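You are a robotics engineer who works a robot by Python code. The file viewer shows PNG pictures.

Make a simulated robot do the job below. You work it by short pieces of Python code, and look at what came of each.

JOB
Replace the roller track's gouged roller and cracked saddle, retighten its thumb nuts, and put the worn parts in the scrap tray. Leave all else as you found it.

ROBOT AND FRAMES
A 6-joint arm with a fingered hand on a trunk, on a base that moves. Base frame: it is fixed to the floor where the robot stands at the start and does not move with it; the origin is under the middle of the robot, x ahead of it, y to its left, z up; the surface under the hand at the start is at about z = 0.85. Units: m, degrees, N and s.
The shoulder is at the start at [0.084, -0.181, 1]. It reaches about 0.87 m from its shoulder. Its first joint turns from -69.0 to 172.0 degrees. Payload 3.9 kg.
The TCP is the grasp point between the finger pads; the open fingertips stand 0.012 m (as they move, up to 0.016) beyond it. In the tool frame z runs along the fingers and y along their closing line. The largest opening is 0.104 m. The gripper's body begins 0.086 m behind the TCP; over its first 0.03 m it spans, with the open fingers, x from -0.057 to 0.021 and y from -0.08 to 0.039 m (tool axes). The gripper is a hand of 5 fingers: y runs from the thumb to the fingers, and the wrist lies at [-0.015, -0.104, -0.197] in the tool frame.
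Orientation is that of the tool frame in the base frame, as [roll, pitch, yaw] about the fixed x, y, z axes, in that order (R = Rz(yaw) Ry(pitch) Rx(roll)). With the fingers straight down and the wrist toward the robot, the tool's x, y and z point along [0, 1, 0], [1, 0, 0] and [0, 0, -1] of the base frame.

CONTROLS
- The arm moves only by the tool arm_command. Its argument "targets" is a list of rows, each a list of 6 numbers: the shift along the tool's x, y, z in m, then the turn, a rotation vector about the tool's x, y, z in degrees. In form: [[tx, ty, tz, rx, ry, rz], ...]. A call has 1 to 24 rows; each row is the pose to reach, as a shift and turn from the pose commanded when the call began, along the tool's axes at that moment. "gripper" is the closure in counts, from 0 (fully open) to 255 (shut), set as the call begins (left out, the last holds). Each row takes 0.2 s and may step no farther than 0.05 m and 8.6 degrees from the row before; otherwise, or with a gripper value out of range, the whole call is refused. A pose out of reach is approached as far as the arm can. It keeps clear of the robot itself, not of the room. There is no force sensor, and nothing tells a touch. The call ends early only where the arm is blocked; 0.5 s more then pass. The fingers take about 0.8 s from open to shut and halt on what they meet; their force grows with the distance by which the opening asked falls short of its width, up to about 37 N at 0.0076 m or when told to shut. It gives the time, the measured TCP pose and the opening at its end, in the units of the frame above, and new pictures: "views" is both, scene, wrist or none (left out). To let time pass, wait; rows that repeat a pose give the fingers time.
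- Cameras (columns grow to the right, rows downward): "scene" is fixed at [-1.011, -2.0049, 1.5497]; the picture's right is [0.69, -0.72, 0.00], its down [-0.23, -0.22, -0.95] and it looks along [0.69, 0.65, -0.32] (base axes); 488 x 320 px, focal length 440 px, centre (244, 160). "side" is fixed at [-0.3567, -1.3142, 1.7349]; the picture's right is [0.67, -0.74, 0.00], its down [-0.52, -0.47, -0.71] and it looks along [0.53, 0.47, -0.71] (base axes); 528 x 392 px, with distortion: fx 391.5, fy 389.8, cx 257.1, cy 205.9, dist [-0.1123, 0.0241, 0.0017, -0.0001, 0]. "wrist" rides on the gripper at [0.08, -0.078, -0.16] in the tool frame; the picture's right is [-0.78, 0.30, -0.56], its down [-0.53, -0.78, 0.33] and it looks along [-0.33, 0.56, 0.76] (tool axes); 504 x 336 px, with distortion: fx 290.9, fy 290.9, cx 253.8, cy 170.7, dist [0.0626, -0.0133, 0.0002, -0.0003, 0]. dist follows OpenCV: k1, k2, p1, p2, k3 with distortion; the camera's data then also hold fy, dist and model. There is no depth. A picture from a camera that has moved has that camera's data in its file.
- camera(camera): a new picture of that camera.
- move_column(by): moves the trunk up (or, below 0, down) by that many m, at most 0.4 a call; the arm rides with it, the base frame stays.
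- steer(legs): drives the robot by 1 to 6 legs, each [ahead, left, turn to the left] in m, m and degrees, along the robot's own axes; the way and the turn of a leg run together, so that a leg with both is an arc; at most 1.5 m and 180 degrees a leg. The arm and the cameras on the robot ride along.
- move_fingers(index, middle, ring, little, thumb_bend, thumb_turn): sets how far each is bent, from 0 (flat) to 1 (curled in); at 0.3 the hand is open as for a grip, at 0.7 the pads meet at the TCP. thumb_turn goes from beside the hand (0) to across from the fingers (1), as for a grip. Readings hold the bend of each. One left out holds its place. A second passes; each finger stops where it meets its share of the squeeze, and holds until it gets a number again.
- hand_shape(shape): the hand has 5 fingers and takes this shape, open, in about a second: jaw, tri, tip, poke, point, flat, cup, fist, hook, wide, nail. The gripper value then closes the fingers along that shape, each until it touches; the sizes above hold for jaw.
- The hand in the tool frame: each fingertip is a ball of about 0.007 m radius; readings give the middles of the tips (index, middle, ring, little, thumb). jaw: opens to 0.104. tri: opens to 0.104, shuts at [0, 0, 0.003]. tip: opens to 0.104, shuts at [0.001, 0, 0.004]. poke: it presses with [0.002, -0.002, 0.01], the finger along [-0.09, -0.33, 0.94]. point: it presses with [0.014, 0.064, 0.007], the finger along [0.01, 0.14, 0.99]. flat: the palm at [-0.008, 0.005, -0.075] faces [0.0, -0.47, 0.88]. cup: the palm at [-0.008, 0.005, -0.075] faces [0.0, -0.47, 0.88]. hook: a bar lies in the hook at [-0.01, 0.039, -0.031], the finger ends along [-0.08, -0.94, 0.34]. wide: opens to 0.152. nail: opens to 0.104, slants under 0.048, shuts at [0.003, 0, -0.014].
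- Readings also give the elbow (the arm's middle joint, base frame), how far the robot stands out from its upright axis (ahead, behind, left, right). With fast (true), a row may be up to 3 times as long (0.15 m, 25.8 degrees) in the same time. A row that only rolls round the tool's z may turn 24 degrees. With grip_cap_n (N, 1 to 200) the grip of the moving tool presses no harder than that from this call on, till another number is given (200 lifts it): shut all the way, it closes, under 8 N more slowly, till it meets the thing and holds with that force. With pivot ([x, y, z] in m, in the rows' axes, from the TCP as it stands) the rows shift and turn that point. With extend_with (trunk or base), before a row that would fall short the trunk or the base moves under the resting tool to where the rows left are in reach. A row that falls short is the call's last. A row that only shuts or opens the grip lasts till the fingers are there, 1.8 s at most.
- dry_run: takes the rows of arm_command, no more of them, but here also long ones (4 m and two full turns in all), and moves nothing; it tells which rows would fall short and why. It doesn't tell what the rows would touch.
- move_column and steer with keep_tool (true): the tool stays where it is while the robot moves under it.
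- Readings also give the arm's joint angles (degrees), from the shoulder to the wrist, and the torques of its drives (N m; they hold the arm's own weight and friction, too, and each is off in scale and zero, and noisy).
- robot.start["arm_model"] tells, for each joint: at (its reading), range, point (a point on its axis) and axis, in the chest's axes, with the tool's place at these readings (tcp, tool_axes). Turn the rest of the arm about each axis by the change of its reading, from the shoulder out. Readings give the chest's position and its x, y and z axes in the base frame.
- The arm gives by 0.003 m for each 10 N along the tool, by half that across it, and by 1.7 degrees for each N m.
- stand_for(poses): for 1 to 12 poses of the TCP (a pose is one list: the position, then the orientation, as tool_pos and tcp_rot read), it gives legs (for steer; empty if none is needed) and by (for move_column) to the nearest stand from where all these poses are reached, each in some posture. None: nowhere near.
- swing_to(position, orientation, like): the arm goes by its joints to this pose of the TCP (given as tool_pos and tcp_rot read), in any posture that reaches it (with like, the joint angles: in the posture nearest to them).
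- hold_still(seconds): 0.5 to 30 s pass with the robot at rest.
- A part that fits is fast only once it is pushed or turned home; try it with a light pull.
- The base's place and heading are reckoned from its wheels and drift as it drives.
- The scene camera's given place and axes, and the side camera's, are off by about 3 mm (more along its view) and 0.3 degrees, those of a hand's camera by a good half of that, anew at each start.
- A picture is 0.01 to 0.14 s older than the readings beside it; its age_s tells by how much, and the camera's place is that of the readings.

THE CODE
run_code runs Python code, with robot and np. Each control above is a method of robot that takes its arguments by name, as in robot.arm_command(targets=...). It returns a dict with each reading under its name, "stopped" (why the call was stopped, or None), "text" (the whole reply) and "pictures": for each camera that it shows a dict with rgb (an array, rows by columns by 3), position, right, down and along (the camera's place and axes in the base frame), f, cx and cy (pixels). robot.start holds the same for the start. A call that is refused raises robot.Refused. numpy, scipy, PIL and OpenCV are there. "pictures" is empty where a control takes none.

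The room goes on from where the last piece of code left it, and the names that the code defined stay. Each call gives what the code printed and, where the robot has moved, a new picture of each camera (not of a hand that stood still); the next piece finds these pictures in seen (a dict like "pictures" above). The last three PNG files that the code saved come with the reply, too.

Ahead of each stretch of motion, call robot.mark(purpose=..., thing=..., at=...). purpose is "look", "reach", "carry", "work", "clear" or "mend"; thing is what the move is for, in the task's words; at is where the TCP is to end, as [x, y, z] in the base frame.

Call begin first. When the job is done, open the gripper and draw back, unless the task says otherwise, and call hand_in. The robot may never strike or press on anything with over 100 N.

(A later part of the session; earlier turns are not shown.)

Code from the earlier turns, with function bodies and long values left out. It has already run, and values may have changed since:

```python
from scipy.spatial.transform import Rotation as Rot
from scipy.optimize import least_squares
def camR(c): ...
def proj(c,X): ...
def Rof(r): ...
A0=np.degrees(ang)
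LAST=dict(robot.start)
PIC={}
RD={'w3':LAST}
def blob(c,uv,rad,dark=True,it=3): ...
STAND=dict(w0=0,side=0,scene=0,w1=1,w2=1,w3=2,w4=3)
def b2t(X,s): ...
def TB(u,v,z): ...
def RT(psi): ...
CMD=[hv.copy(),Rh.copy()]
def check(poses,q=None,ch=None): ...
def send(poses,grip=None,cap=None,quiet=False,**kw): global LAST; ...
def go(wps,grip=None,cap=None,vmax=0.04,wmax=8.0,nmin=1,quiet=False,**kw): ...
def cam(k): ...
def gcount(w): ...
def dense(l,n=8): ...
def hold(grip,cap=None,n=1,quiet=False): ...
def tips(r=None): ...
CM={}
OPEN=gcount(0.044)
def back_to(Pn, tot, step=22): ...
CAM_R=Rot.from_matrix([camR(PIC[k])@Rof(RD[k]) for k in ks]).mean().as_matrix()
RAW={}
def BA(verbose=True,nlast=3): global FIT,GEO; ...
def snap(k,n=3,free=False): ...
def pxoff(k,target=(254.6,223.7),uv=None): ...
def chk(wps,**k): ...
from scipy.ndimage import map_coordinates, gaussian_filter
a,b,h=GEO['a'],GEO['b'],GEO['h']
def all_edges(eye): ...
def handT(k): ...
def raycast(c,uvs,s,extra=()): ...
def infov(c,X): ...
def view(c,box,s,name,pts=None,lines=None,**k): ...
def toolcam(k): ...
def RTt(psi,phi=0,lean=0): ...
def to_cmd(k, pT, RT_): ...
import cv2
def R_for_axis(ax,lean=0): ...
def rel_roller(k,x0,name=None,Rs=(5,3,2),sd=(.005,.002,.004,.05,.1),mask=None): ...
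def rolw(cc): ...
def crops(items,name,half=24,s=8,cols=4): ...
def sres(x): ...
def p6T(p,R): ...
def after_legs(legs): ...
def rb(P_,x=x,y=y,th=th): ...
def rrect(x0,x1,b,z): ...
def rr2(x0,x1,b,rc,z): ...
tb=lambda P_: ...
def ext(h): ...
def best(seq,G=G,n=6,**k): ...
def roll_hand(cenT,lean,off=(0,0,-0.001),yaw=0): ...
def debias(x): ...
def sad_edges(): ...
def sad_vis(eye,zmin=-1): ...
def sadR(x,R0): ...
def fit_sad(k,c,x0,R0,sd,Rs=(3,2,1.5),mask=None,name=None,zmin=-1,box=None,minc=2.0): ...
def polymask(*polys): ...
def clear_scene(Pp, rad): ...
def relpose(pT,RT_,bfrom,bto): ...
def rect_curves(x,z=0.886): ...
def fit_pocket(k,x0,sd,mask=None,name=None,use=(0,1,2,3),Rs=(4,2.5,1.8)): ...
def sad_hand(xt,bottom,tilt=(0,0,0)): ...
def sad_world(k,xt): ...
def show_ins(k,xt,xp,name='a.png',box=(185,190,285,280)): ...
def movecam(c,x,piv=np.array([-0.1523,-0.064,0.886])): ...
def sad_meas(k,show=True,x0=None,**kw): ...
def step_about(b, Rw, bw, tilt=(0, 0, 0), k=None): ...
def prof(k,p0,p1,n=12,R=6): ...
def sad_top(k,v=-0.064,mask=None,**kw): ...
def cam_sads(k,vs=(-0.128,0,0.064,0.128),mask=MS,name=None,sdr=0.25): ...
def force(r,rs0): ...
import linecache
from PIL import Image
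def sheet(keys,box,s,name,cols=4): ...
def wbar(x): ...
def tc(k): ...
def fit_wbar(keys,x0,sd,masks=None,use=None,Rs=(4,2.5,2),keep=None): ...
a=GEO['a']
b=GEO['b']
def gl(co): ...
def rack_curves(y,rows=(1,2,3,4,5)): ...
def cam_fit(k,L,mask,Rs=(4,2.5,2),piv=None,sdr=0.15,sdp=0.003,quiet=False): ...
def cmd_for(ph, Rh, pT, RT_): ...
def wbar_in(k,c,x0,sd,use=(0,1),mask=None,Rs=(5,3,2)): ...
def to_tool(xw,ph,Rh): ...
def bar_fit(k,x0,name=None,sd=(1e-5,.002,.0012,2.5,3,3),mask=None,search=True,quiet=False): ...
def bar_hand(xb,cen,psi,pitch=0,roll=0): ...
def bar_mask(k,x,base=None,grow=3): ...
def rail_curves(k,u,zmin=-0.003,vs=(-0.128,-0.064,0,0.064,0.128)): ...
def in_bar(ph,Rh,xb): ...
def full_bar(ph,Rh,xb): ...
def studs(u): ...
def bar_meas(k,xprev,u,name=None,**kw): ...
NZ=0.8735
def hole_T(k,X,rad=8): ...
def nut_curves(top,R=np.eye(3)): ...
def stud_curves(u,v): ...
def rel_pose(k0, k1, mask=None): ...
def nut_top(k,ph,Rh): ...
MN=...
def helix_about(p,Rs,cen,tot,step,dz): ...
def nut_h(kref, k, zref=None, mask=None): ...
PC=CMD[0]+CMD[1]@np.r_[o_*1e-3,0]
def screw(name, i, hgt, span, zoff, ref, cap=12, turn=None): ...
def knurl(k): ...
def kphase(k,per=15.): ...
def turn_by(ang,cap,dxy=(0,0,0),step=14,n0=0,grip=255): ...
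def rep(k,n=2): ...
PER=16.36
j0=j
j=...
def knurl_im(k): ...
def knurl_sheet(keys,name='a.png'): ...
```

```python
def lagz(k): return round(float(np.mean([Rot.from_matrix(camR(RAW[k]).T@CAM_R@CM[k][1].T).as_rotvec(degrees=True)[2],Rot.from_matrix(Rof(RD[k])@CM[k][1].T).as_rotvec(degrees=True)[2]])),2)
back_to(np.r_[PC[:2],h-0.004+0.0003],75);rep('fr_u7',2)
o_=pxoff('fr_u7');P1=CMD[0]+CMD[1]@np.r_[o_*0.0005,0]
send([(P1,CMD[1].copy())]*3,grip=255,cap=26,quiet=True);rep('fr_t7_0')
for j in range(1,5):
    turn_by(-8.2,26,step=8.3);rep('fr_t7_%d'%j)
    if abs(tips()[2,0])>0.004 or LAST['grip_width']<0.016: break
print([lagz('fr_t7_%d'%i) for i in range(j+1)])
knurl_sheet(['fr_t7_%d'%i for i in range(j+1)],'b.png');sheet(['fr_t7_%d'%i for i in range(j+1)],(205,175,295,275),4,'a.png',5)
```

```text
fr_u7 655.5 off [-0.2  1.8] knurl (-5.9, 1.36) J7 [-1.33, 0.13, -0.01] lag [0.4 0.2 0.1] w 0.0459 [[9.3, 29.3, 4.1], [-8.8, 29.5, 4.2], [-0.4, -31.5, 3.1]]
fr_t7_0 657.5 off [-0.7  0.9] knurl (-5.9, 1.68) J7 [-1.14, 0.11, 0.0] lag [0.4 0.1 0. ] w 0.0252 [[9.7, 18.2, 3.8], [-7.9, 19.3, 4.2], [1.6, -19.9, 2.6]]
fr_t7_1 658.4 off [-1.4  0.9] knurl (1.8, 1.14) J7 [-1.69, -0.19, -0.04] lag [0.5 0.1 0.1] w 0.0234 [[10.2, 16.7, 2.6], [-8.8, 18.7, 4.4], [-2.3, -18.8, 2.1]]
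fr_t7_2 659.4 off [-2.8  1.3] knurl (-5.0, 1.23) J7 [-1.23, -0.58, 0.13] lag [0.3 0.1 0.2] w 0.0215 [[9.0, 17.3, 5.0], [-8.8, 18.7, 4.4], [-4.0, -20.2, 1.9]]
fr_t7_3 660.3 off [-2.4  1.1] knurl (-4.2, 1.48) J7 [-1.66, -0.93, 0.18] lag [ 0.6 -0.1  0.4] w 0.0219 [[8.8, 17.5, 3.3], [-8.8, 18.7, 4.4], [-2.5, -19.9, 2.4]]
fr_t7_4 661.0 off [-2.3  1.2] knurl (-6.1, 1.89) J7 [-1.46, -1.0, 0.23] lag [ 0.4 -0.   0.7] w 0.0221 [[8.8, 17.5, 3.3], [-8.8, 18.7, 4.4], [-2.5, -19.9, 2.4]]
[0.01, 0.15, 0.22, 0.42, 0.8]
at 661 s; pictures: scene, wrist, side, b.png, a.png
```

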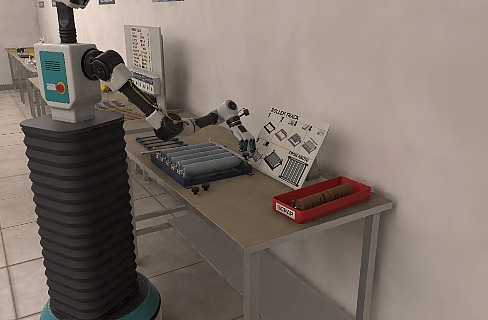

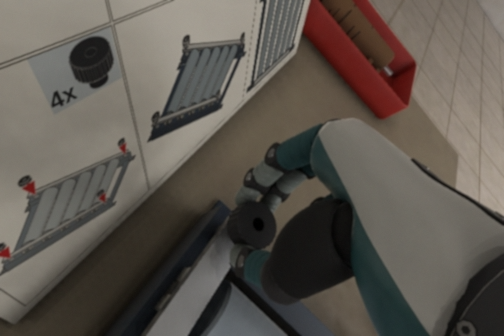

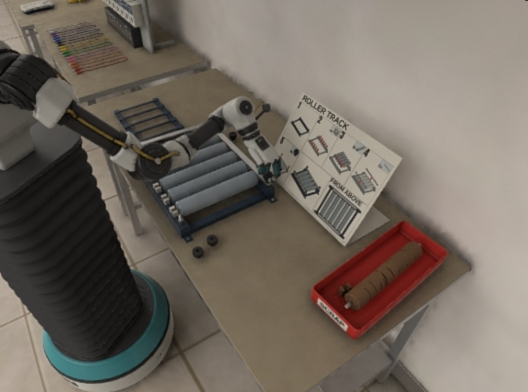

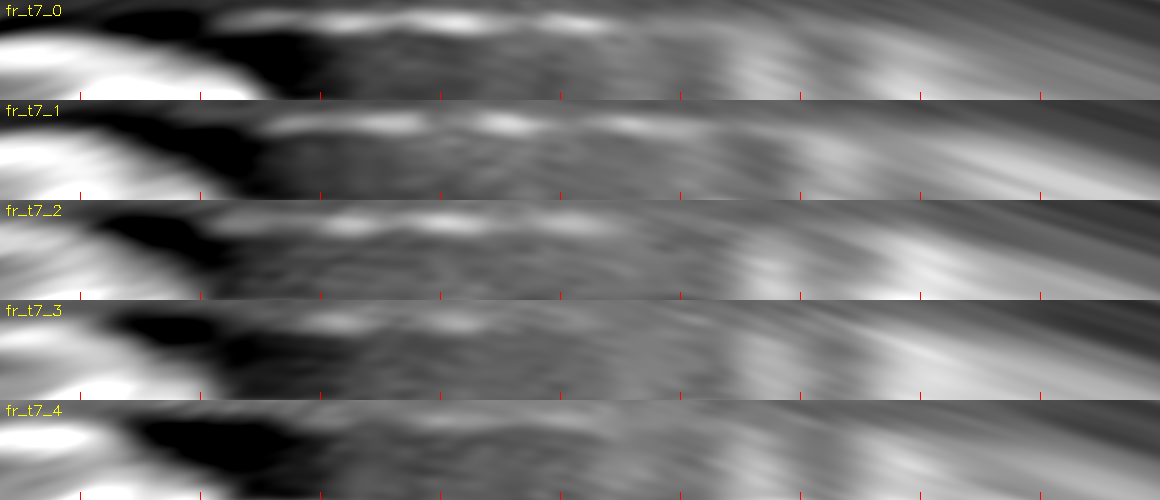

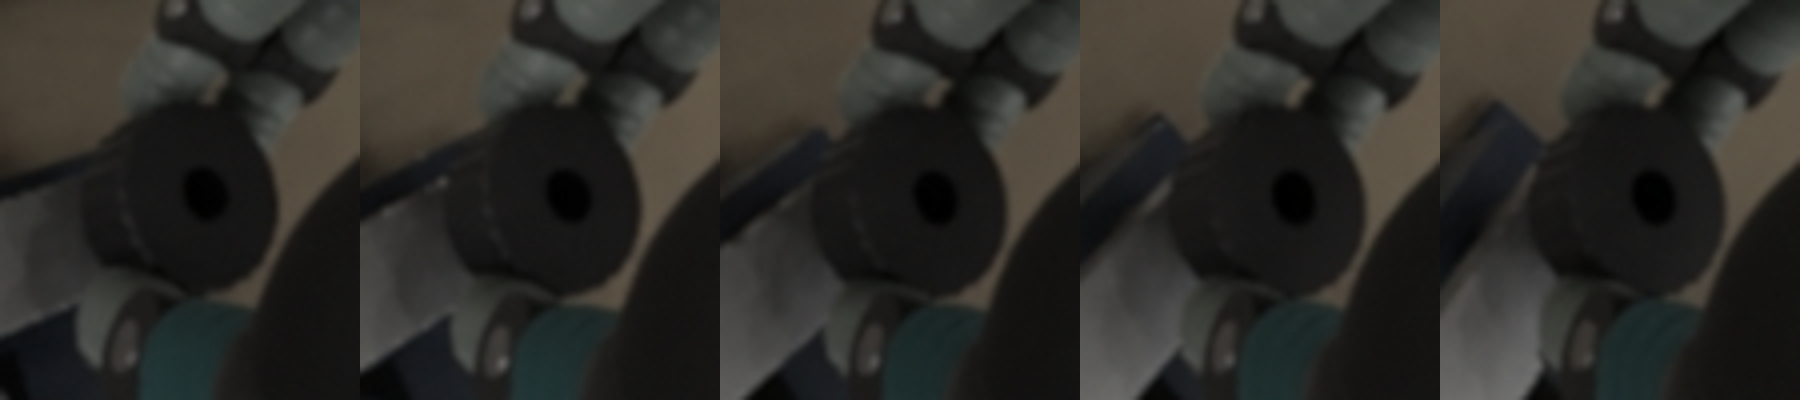

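```python
for k in ['w5','w6','w7','w8','w9','w10','w11','w12','w13','w14','nr_s0','nr_m','nr_e1','fr_s0','fr_m','fr_e1','fl_s0','fl_m','fl_e1']:
    try:
        r=RD[k];Rr_=Rof(r);print(k,r['clock'],'psi',round(np.degrees(np.arctan2(Rr_[1,1],Rr_[0,1]))-A0,1),'lag',lagz(k) if k in CM else None,'J',r['joint torques'][4:],'w',r['grip_width'],np.round(tips(r)*1e3,1).tolist(),kphase(k,PER))
    except Exception as e: print(k,e)
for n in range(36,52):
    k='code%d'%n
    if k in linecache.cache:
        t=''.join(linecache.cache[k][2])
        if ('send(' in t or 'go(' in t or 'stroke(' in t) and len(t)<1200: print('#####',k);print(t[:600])
```

```text
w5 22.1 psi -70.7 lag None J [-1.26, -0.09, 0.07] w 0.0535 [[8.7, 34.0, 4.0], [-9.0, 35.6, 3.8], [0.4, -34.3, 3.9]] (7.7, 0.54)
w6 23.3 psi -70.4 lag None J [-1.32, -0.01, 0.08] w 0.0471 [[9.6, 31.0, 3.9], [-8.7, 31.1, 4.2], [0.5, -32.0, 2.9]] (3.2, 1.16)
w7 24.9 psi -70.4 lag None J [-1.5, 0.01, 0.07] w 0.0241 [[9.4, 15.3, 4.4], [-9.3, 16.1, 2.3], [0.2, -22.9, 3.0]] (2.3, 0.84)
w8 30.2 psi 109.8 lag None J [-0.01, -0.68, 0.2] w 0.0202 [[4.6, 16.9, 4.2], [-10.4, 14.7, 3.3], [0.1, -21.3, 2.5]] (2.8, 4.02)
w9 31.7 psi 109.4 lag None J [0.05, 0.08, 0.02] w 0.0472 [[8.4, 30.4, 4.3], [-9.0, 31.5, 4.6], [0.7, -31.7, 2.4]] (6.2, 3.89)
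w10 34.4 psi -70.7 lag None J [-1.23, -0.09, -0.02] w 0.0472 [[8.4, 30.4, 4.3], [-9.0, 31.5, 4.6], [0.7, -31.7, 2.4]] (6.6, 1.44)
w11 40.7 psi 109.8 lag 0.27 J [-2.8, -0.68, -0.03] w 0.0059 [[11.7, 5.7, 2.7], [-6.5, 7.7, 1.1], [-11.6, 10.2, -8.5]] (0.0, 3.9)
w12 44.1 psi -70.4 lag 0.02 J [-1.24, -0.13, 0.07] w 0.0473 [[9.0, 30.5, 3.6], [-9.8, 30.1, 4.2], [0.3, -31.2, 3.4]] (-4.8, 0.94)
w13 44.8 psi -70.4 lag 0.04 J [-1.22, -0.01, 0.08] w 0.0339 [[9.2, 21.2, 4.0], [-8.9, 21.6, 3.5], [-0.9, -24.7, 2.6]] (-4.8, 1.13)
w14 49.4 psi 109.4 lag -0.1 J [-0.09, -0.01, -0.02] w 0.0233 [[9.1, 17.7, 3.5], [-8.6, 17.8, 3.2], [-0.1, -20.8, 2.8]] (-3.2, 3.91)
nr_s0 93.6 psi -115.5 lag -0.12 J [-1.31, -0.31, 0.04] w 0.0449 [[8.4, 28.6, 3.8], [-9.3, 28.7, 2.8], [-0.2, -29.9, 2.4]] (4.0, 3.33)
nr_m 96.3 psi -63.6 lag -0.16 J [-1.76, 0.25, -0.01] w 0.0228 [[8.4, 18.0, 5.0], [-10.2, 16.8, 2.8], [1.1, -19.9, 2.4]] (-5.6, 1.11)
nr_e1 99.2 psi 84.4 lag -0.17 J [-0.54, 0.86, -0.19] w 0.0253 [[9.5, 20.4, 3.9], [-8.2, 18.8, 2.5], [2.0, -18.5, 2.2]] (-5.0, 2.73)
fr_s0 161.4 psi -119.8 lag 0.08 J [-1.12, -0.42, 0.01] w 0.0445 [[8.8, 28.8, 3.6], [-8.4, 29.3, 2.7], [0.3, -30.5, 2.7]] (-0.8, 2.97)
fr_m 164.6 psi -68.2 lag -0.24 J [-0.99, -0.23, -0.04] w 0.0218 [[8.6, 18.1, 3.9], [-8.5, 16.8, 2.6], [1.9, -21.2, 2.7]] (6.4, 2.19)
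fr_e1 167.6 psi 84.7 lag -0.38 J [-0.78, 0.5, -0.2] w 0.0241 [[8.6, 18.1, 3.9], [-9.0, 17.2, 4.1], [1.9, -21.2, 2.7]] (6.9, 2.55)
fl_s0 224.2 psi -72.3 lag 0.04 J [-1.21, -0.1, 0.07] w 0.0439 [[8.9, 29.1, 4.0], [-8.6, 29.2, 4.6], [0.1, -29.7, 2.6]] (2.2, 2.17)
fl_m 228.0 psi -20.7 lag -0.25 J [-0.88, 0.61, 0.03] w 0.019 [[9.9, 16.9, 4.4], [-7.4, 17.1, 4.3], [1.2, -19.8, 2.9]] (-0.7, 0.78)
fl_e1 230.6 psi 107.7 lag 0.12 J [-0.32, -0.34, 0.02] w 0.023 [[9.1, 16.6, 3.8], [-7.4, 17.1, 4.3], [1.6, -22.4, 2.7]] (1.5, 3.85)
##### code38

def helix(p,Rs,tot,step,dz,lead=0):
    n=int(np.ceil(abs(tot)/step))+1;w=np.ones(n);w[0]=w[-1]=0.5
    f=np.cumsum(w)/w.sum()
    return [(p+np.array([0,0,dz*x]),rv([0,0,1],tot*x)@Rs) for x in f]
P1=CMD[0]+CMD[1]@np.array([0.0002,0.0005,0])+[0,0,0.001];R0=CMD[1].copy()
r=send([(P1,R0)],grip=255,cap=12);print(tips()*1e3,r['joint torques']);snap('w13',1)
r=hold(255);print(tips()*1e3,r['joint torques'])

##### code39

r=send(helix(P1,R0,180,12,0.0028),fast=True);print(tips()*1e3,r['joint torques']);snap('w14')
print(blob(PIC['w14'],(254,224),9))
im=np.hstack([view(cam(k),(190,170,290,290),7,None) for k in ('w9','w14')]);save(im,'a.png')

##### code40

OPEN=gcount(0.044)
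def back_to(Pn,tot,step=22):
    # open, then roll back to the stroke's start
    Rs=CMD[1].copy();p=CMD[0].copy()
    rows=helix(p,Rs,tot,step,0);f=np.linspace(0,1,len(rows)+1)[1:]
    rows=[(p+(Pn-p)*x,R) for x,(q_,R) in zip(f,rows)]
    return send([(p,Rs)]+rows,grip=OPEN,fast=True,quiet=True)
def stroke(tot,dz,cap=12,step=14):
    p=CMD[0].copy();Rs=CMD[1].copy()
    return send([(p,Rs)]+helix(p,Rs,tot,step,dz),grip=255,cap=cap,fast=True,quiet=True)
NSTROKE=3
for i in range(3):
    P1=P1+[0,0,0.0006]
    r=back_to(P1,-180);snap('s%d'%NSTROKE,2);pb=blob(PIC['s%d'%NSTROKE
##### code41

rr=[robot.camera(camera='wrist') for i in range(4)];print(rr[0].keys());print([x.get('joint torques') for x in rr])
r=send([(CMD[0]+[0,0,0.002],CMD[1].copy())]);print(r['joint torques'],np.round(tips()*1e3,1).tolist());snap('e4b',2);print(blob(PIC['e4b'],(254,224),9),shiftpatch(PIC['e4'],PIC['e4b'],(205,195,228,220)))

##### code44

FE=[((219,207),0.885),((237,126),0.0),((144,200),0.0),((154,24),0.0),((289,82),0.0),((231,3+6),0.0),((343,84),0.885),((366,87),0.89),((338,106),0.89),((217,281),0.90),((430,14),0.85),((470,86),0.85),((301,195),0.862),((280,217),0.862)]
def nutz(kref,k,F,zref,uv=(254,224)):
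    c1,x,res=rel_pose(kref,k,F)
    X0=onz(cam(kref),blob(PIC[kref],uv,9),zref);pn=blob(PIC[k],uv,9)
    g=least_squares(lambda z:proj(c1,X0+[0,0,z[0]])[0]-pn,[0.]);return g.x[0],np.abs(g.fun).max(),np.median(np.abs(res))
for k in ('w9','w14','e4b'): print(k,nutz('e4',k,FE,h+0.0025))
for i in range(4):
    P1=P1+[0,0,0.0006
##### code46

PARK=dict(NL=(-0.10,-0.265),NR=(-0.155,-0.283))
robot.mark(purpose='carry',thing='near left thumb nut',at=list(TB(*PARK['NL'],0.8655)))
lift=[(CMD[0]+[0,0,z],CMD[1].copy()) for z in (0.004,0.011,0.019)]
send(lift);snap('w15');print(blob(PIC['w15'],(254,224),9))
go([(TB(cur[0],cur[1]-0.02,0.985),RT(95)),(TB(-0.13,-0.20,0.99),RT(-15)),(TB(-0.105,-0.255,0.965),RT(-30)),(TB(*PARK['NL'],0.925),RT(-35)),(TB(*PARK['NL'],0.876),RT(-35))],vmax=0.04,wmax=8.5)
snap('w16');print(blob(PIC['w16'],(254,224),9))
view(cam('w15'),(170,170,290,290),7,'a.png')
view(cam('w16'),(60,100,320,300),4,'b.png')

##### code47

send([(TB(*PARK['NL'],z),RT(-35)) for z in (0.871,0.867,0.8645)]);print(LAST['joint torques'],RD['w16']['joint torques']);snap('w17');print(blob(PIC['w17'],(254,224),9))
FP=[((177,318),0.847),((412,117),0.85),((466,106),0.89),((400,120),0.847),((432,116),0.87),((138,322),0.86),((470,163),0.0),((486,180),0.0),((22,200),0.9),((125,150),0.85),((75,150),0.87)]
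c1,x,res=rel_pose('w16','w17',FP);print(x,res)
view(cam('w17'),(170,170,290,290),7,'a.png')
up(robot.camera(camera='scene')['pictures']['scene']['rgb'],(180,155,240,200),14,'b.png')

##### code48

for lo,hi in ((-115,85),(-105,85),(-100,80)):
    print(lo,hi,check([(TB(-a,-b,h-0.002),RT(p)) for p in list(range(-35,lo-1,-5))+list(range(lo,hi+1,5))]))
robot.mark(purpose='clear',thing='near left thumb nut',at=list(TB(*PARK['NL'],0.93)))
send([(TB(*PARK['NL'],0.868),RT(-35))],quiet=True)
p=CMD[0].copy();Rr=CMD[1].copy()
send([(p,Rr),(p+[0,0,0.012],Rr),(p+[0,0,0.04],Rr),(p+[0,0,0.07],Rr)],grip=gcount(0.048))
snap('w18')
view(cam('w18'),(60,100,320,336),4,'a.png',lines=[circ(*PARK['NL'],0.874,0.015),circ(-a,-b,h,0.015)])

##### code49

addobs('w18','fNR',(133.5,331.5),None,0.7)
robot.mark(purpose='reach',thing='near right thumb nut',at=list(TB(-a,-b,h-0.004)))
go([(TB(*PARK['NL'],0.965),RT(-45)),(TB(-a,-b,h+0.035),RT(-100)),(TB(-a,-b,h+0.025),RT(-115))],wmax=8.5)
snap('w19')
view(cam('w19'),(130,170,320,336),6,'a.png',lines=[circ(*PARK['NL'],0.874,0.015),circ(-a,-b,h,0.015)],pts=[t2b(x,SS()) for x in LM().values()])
at 661 s; pictures: none, as the robot has not moved
```

```python
def tighten(name,j0,n,cap=26,st=6.0):
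    for j in range(j0,j0+n):
        turn_by(-st,cap,step=8.3);rep('%s_%d'%(name,j));print('   lag',lagz('%s_%d'%(name,j)))
        if abs(tips()[2,0])>0.0065 or LAST['grip_width']<0.015: break
    ks_=['%s_%d'%(name,i) for i in range(max(j0-1,0),j+1)]
    knurl_sheet(ks_,'b.png');sheet(ks_,(205,175,295,275),4,'a.png',5);return j
j=tighten('fr_t7',5,3)
```

```text
fr_t7_5 661.8 off [-2.4  1.2] knurl (8.0, 2.41) J7 [-1.48, -1.42, 0.24] lag [ 0.6 -0.3  0.7] w 0.0222 [[8.8, 17.5, 3.3], [-8.8, 18.7, 4.4], [-2.5, -19.9, 2.4]]
   lag 0.7
fr_t7_6 662.6 off [-2.6  1.7] knurl (6.5, 2.78) J7 [-1.21, -1.43, 0.32] lag [ 0.2 -0.3  0.8] w 0.0222 [[8.8, 17.5, 3.3], [-9.7, 21.0, 4.0], [-1.4, -18.7, 2.0]]
   lag 0.85
fr_t7_7 663.9 off [-11.1   3.7] knurl (-5.2, 0.1) J7 [0.94, -1.69, -0.47] lag [-0.1  0.1 -0.3] w 0.0088 [[9.6, 10.3, 2.7], [-8.0, 11.8, 3.6], [16.1, 5.5, -5.6]]
   lag -0.23
at 664 s; pictures: scene, wrist, side, b.png, a.png
```

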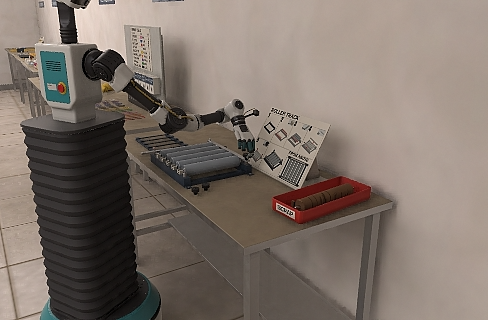

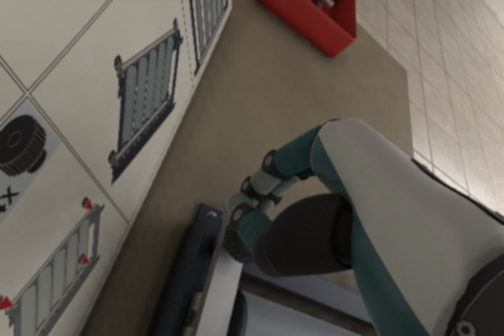

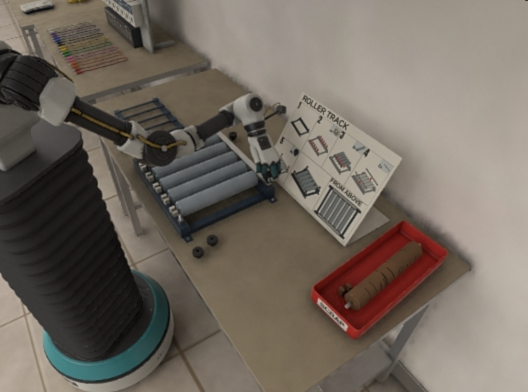

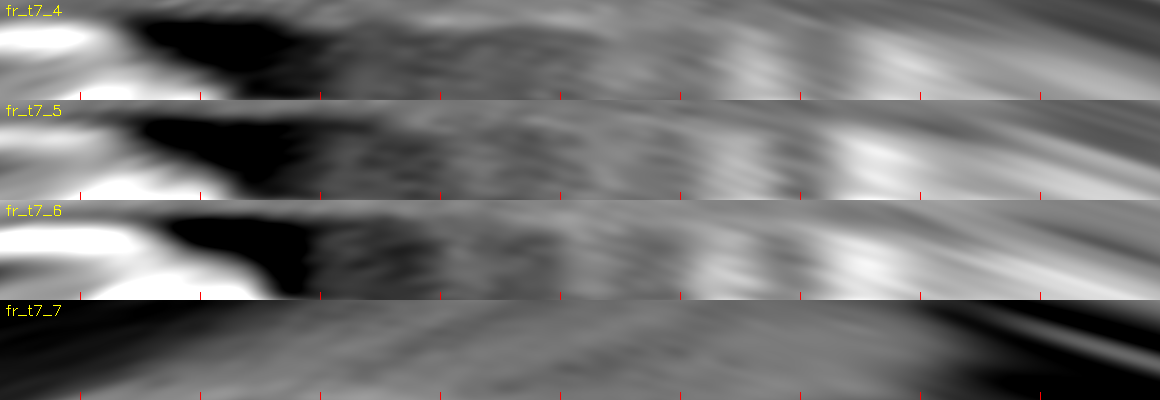

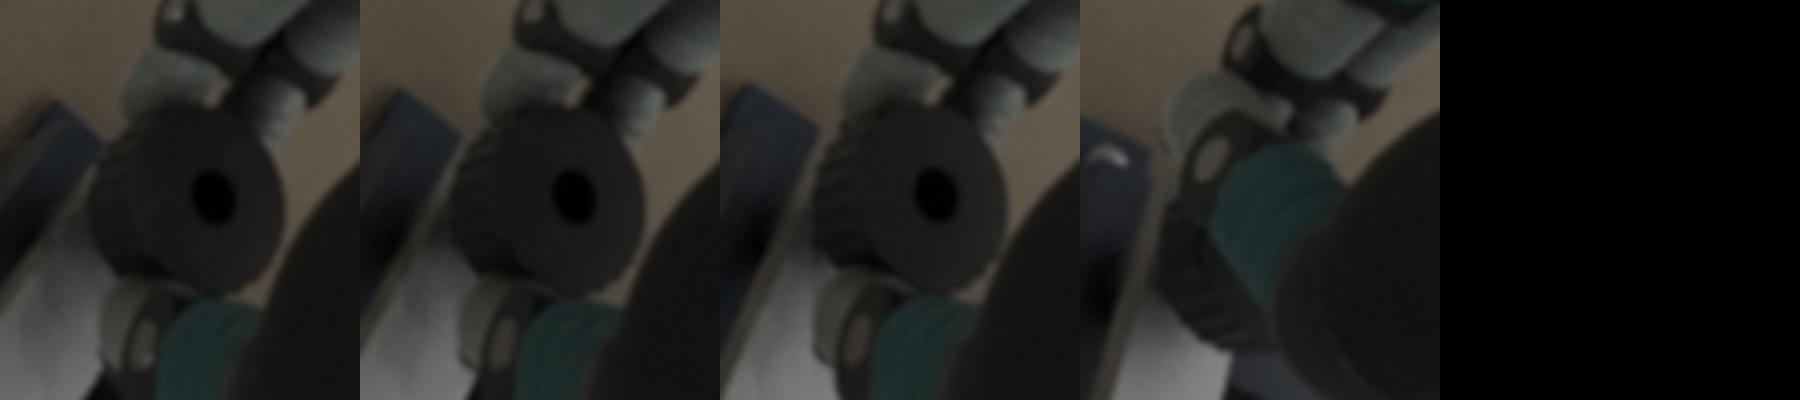

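```python
for k in ('fr_t5a','fr_t6_4','fr_t7_2','fr_t7_3','fr_t7_4'): print(k,nut_h('fr_m',k))
for k in ('fr_e1','fr_e2','fr_e3','fr_e4','fr_e5'): print(k,nut_h('n5',k))
for k in ('fr_u2','fr_u3','fr_u4','fr_u5'): print(k,nut_h('fr_e1',k))
print(tips()*1e3,LAST['bend'])
```

```text
rel fr_m fr_t5a [-0.58  1.8   0.04  0.07  0.05  0.01] n 131 inl 99
fr_t5a (np.float64(0.52), 0.12)
rel fr_m fr_t6_4 [-1.52  2.04  0.34  0.07  0.11  0.14] n 125 inl 33
fr_t6_4 (np.float64(0.54), 0.95)
rel fr_m fr_t7_2 [-1.06  1.73  0.71  0.08  0.11 -0.07] n 130 inl 73
fr_t7_2 (np.float64(0.14), 0.47)
rel fr_m fr_t7_3 [-0.53  1.41 -0.02 -0.1  -0.09  0.61] n 123 inl 98
fr_t7_3 (np.float64(-0.36), 0.16)
rel fr_m fr_t7_4 [-0.67  1.45 -0.09 -0.31  0.02  0.76] n 117 inl 43
fr_t7_4 (np.float64(-1.05), 0.68)
rel n5 fr_e1 [-0.08 -2.32 -0.46  0.13  0.01 -0.07] n 49 inl 20
fr_e1 (np.float64(-3.31), 0.04)
rel n5 fr_e2 [ 0.48 -2.5  -0.51 -0.05  0.1   0.01] n 48 inl 20
fr_e2 (np.float64(-2.01), 0.46)
rel n5 fr_e3 [ 1.07 -2.5  -0.17  0.2  -0.04 -0.36] n 48 inl 19
fr_e3 (np.float64(-1.58), 0.31)
rel n5 fr_e4 [ 0.27 -1.79 -0.32  0.23  0.08 -0.04] n 48 inl 13
fr_e4 (np.float64(-0.98), 0.01)
rel n5 fr_e5 [ 1.46 -2.75  0.28  0.24 -0.03 -0.1 ] n 48 inl 21
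fr_e5 (np.float64(-0.14), 0.04)
rel fr_e1 fr_u2 [-0.22  3.47 -0.4   0.16 -0.38  0.04] n 44 inl 20
fr_u2 (np.float64(1.85), 0.54)
rel fr_e1 fr_u3 [ 0.65  2.64 -0.99  0.75 -0.43  0.31] n 43 inl 13
fr_u3 (np.float64(0.56), 0.79)
rel fr_e1 fr_u4 [-0.44  3.18 -0.57  0.12  0.08  0.09] n 44 inl 18
fr_u4 (np.float64(1.09), 0.05)
rel fr_e1 fr_u5 [-0.02  2.04 -0.31 -0.1  -0.05 -0.05] n 45 inl 20
fr_u5 (np.float64(0.49), 0.05)
[[ 9.6 10.3  2.7]
 [-8.  11.8  3.6]
 [16.1  5.5 -5.6]] [0.69, 0.66, 1.0, 1.0, 0.72, 0.95]
at 664 s; pictures: none, as the robot has not moved
```

```python
robot.mark(purpose='clear',thing='far right thumb nut',at=TB(a,-b,0.975).tolist())
p0=CMD[0].copy();R0_=CMD[1].copy()
send([(p0+[0,0,d],R0_) for d in (0.001,0.003,0.004,0.014,0.035)],grip=gcount(0.046),cap=12);snap('n6',n=2,free=True)
nl=np.array([0.2203,0.1535])
robot.mark(purpose='reach',thing='far left thumb nut',at=TB(nl[0],nl[1],NZ-0.004).tolist())
wps=[(TB(a-0.01,-0.12,0.985),RT(-65)),(TB(0.17,0.06,0.98),RT(0)),(TB(nl[0]-0.004,nl[1]-0.005,0.945),RT(20)),(TB(nl[0],nl[1],0.893),RT(20))];print(chk(wps))
go(wps,grip=OPEN,wmax=8.5)
snap('n7',n=2,free=True);print(handT('n7')[0],hole_T('n7',np.r_[nl,NZ]))
view(cam('n6'),(150,130,330,310),4,'a.png',ticks=10)
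```

```text
t 665.5 stop None dp mm [0.2 0.8 0.1] dr [ 0.4 -0.1  0. ] w 0.0481 at [ 0.1529 -0.1784  0.9687]
{'margin': 7.1, 'elbow': -0.13, 'err': 0.0, 'q': [35.0, 9.0, 57.0, 4.0, -56.0, 6.0]}
t 669.4 stop None dp mm [0.5 2.5 0. ] dr [0.2 0.2 0.1] w 0.0445 at [0.2201 0.156  0.893 ]
[0.2203 0.1546 0.8932] (array([0.2203, 0.1524]), array([237.9391, 232.1932]))
at 669 s; pictures: scene, wrist, side, a.png
```

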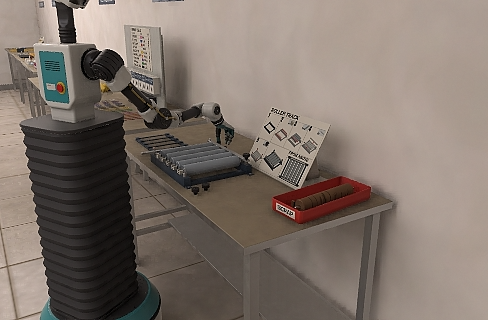

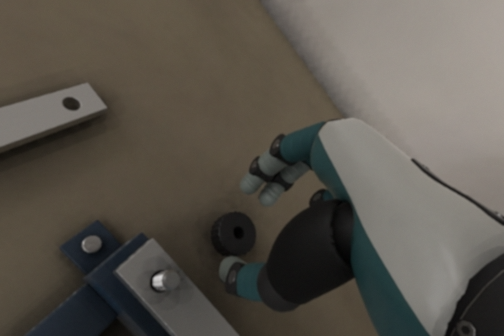

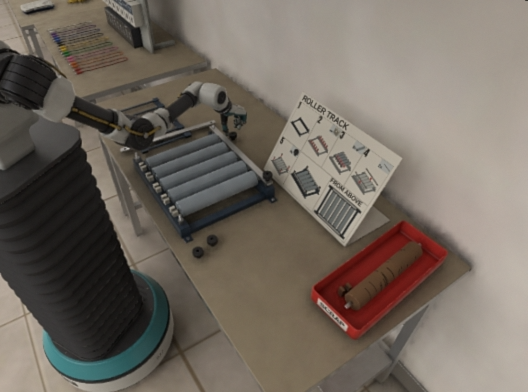

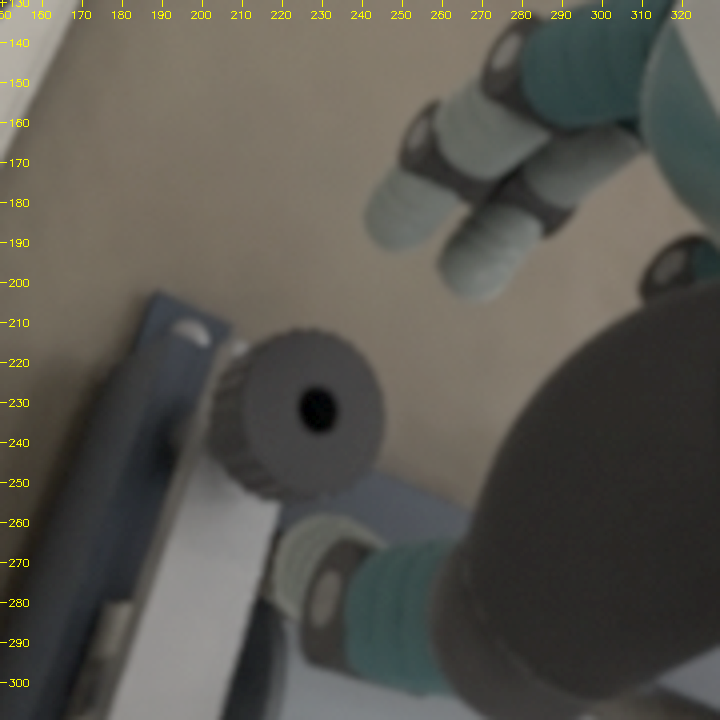

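```python
print(check([(TB(a,b,h-0.002),RT(p_)) for p_ in list(range(20,109,4))+list(range(108,-73,-5))]))
nl=hole_T('n7',np.r_[nl,NZ])[0]
p,R=to_cmd('n7',[nl[0],nl[1]-0.0004,NZ-0.004],RTt(20))
send([(p+[0,0,d],R) for d in (0.016,0.007,0.002,0)]);snap('n8',n=1,free=True);o_=pxoff('n8');print(o_,handT('n8')[0])
assert np.abs(o_).max()<2.5
hold(255,12,n=1);assert 0.018<LAST['grip_width']<0.029
robot.mark(purpose='carry',thing='far left thumb nut',at=TB(a,b,h).tolist())
p0=CMD[0].copy();R0_=CMD[1].copy()
wps=[(p0+[0,0,0.065],R0_),(TB(0.21,0.158,0.96),RT(35)),(TB(a+0.008,b-0.003,0.966),RT(90)),(TB(a,b,0.96),RT(108)),(TB(a,b,0.953),RT(108))]
print(chk(wps));go(wps,wmax=8.5)
snap('n9',n=3,free=True);print(pxoff('n9'),handT('n9')[0],tips()*1e3)
def on_stud(k,refs):
    D=[]
    for kr in refs:
        ph0,Rh0=handT(kr);ph,Rh=rel_pose(kr,k,MN);D.append((nut_top(k,ph,Rh)-nut_top(kr,ph0,Rh0))*1e3);print('  ',kr,np.round(D[-1],2))
    return np.array(D)
D=on_stud('n9',('fl_e4','fl_e5','fl_e6','fl_e7'))
sheet(['fl_e6','w29','n9'],(165,190,285,310),5,'a.png',3)
```

```text
{'margin': 11.9, 'elbow': -0.045, 'err': 0.0, 'q': [50.0, -5.0, 34.0, -39.0, -95.0, 107.0]}
t 670.6 stop None dp mm [-0.2  0.4  0.3] dr [0.2 0.2 0.2] w 0.0445 at [0.2199 0.1512 0.8696]
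[1.2381 0.4456] [0.22   0.1513 0.8698]
t 672.0 stop None dp mm [0.1 0.1 0.3] dr [0.2 0.2 0.2] w 0.0257 at [0.2203 0.151  0.8696]
{'margin': 19.1, 'elbow': -0.132, 'err': 0.0, 'q': [52.0, 16.0, 45.0, 47.0, -95.0, -85.0]}
t 675.3 stop None dp mm [-0.8 -1.2  1.5] dr [0.3 0.1 0. ] w 0.0237 at [0.1518 0.1766 0.9545]
[ 2.088 -0.996] [0.1522 0.1768 0.954 ] [[  9.4  18.7   3.8]
 [ -8.1  17.4   3.7]
 [  0.6 -20.5   3.1]]
rel fl_e4 n9 [-0.72  2.12 -0.27  0.62  0.12  0.52] n 62 inl 1
   fl_e4 [-2.68 -1.79 18.06]
rel fl_e5 n9 [-0.13  0.22  2.83  0.04  0.43  0.2 ] n 64 inl 3
   fl_e5 [-2.28 -3.39 20.61]
rel fl_e6 n9 [-1.36  2.3   1.01  0.61 -0.05  0.44] n 66 inl 4
   fl_e6 [-3.55 -2.11 18.33]
rel fl_e7 n9 [ 0.91  1.12 -0.18  0.25  0.75  0.15] n 69 inl 3
   fl_e7 [-1.92 -2.9  14.27]
at 675 s; pictures: scene, wrist, side, a.png
```

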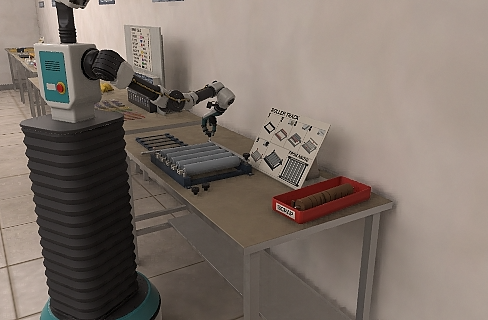

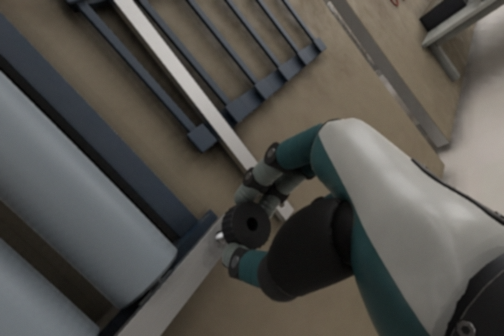

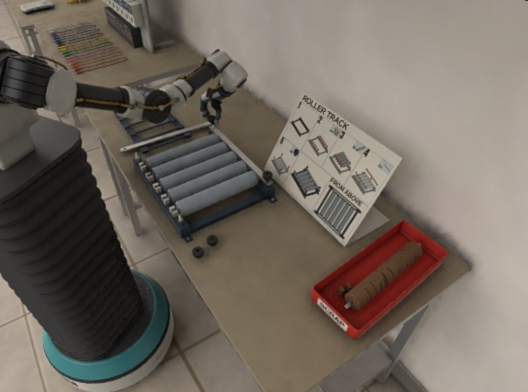

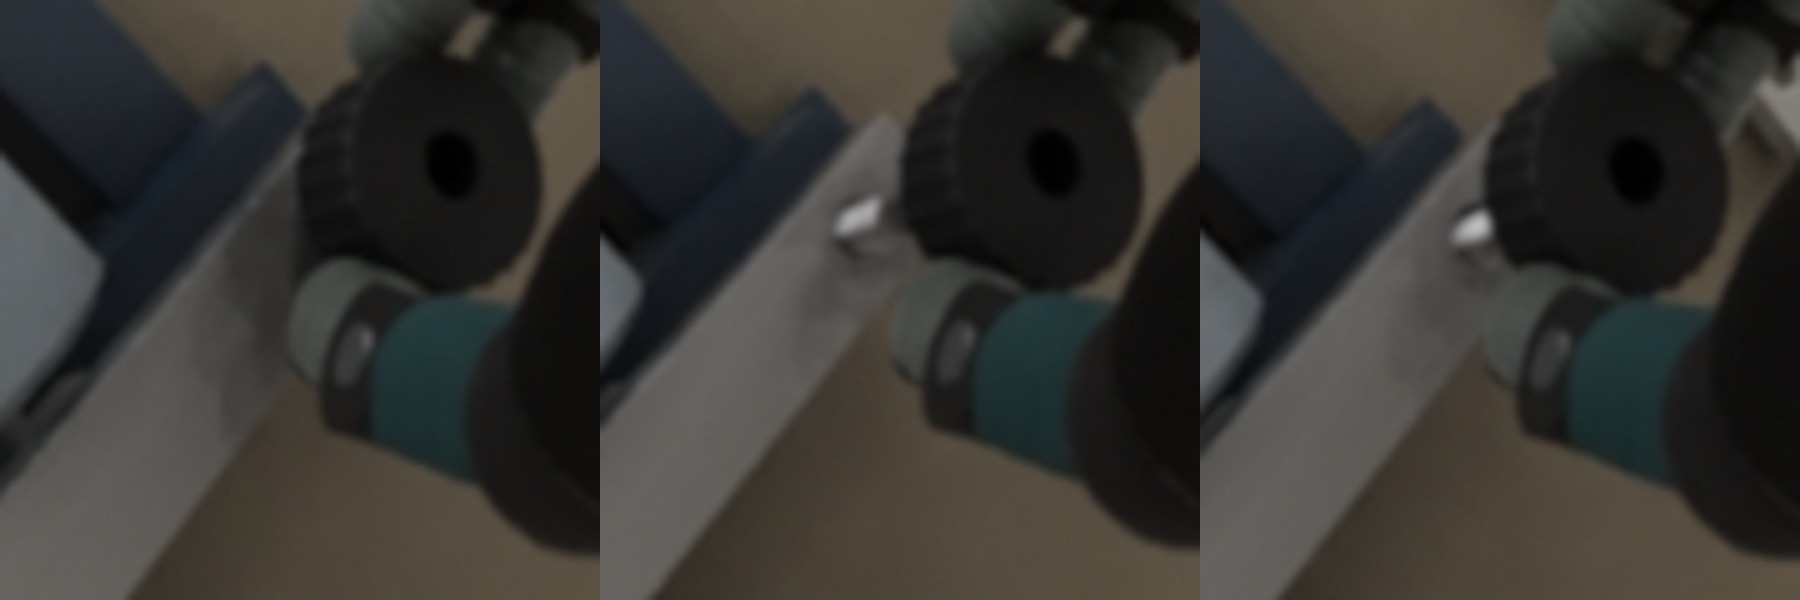

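```python
def track_curves(k):
    e=tc(k)['position'];L=[np.array(dense([x_[1],x_[2]],40)) for x_ in all_edges(e) if not x_[0].startswith('table')]
    return L
print([x_[0] for x_ in all_edges(tc('n9')['position'])])
def vis_curves(k,L):
    c=cam(k);s=FIT['S'][STAND[k]];cT=tc(k);out=[]
    for X in L:
        X=X[infov(cT,X)]
        if len(X)<3: continue
        hit=b2t(raycast(c,proj(cT,X),s),s);ok=np.linalg.norm(hit-cT['position'],axis=1)>np.linalg.norm(X-cT['position'],axis=1)-0.014
        ok&=np.linalg.norm(X-cT['position'],axis=1)<0.4
        if ok.sum()>=3: out.append(X[ok])
    return out
def nut_off(k,u,v,name=None,extra=()):
    L=vis_curves(k,track_curves(k)+list(extra));c1,ph,Rh=cam_fit(k,L,MN,Rs=(4,3,2),sdr=0.12,sdp=0.002)
    d=(nut_top(k,ph,Rh)-[u,v,h])*1e3;print(k,np.round(d,2))
    if name: view(c1,(0,0,400,336),4,name,lines=L+stud_curves(u,v),ticks=20)
    return d
for k in ('fl_e4','fl_e5','fl_e6','w29'): nut_off(k,a,b,'b.png' if k=='fl_e6' else None)
d9=nut_off('n9',a,b,'a.png')
```

```text
['rol-2+1', 'rol-2-1', 'rol-1+1', 'rol-1-1', 'rol0+1', 'rol0-1', 'rol1+1', 'rol1-1', 'rol2+1', 'rol2-1', 'bar1+1', 'bar1-1', 'rail-1', 'cross-1+1', 'cross-1-1', 'rail1', 'cross1+1', 'cross1-1', 'table']
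cam [-0.47  0.26  0.  ] [ 0.13  0.06 -0.1 ] sd [0.3  0.15 0.48] [0.11 0.11 0.09] 88
fl_e4 [-0.2   1.42  2.19]
cam [-0.77  0.55  0.09] [ 0.14  0.09 -0.21] sd [0.29 0.15 0.47] [0.1  0.11 0.08] 115
fl_e5 [-0.29  1.46  2.85]
cam [-0.44  0.06 -0.49] [ 0.09  0.07 -0.13] sd [0.29 0.15 0.48] [0.1  0.11 0.08] 116
fl_e6 [0.05 1.73 2.7 ]
cam [ 0.11  0.14 -0.62] [ 0.04 -0.02  0.03] sd [0.31 0.18 0.56] [0.12 0.11 0.09] 81
w29 [ 0.15  1.83 25.84]
cam [-1.45  1.12  3.66] [0.13 0.02 0.02] sd [0.29 0.17 0.52] [0.11 0.11 0.08] 80
n9 [-3.16 -1.57 24.19]
at 675 s; pictures: b.png, a.png
```

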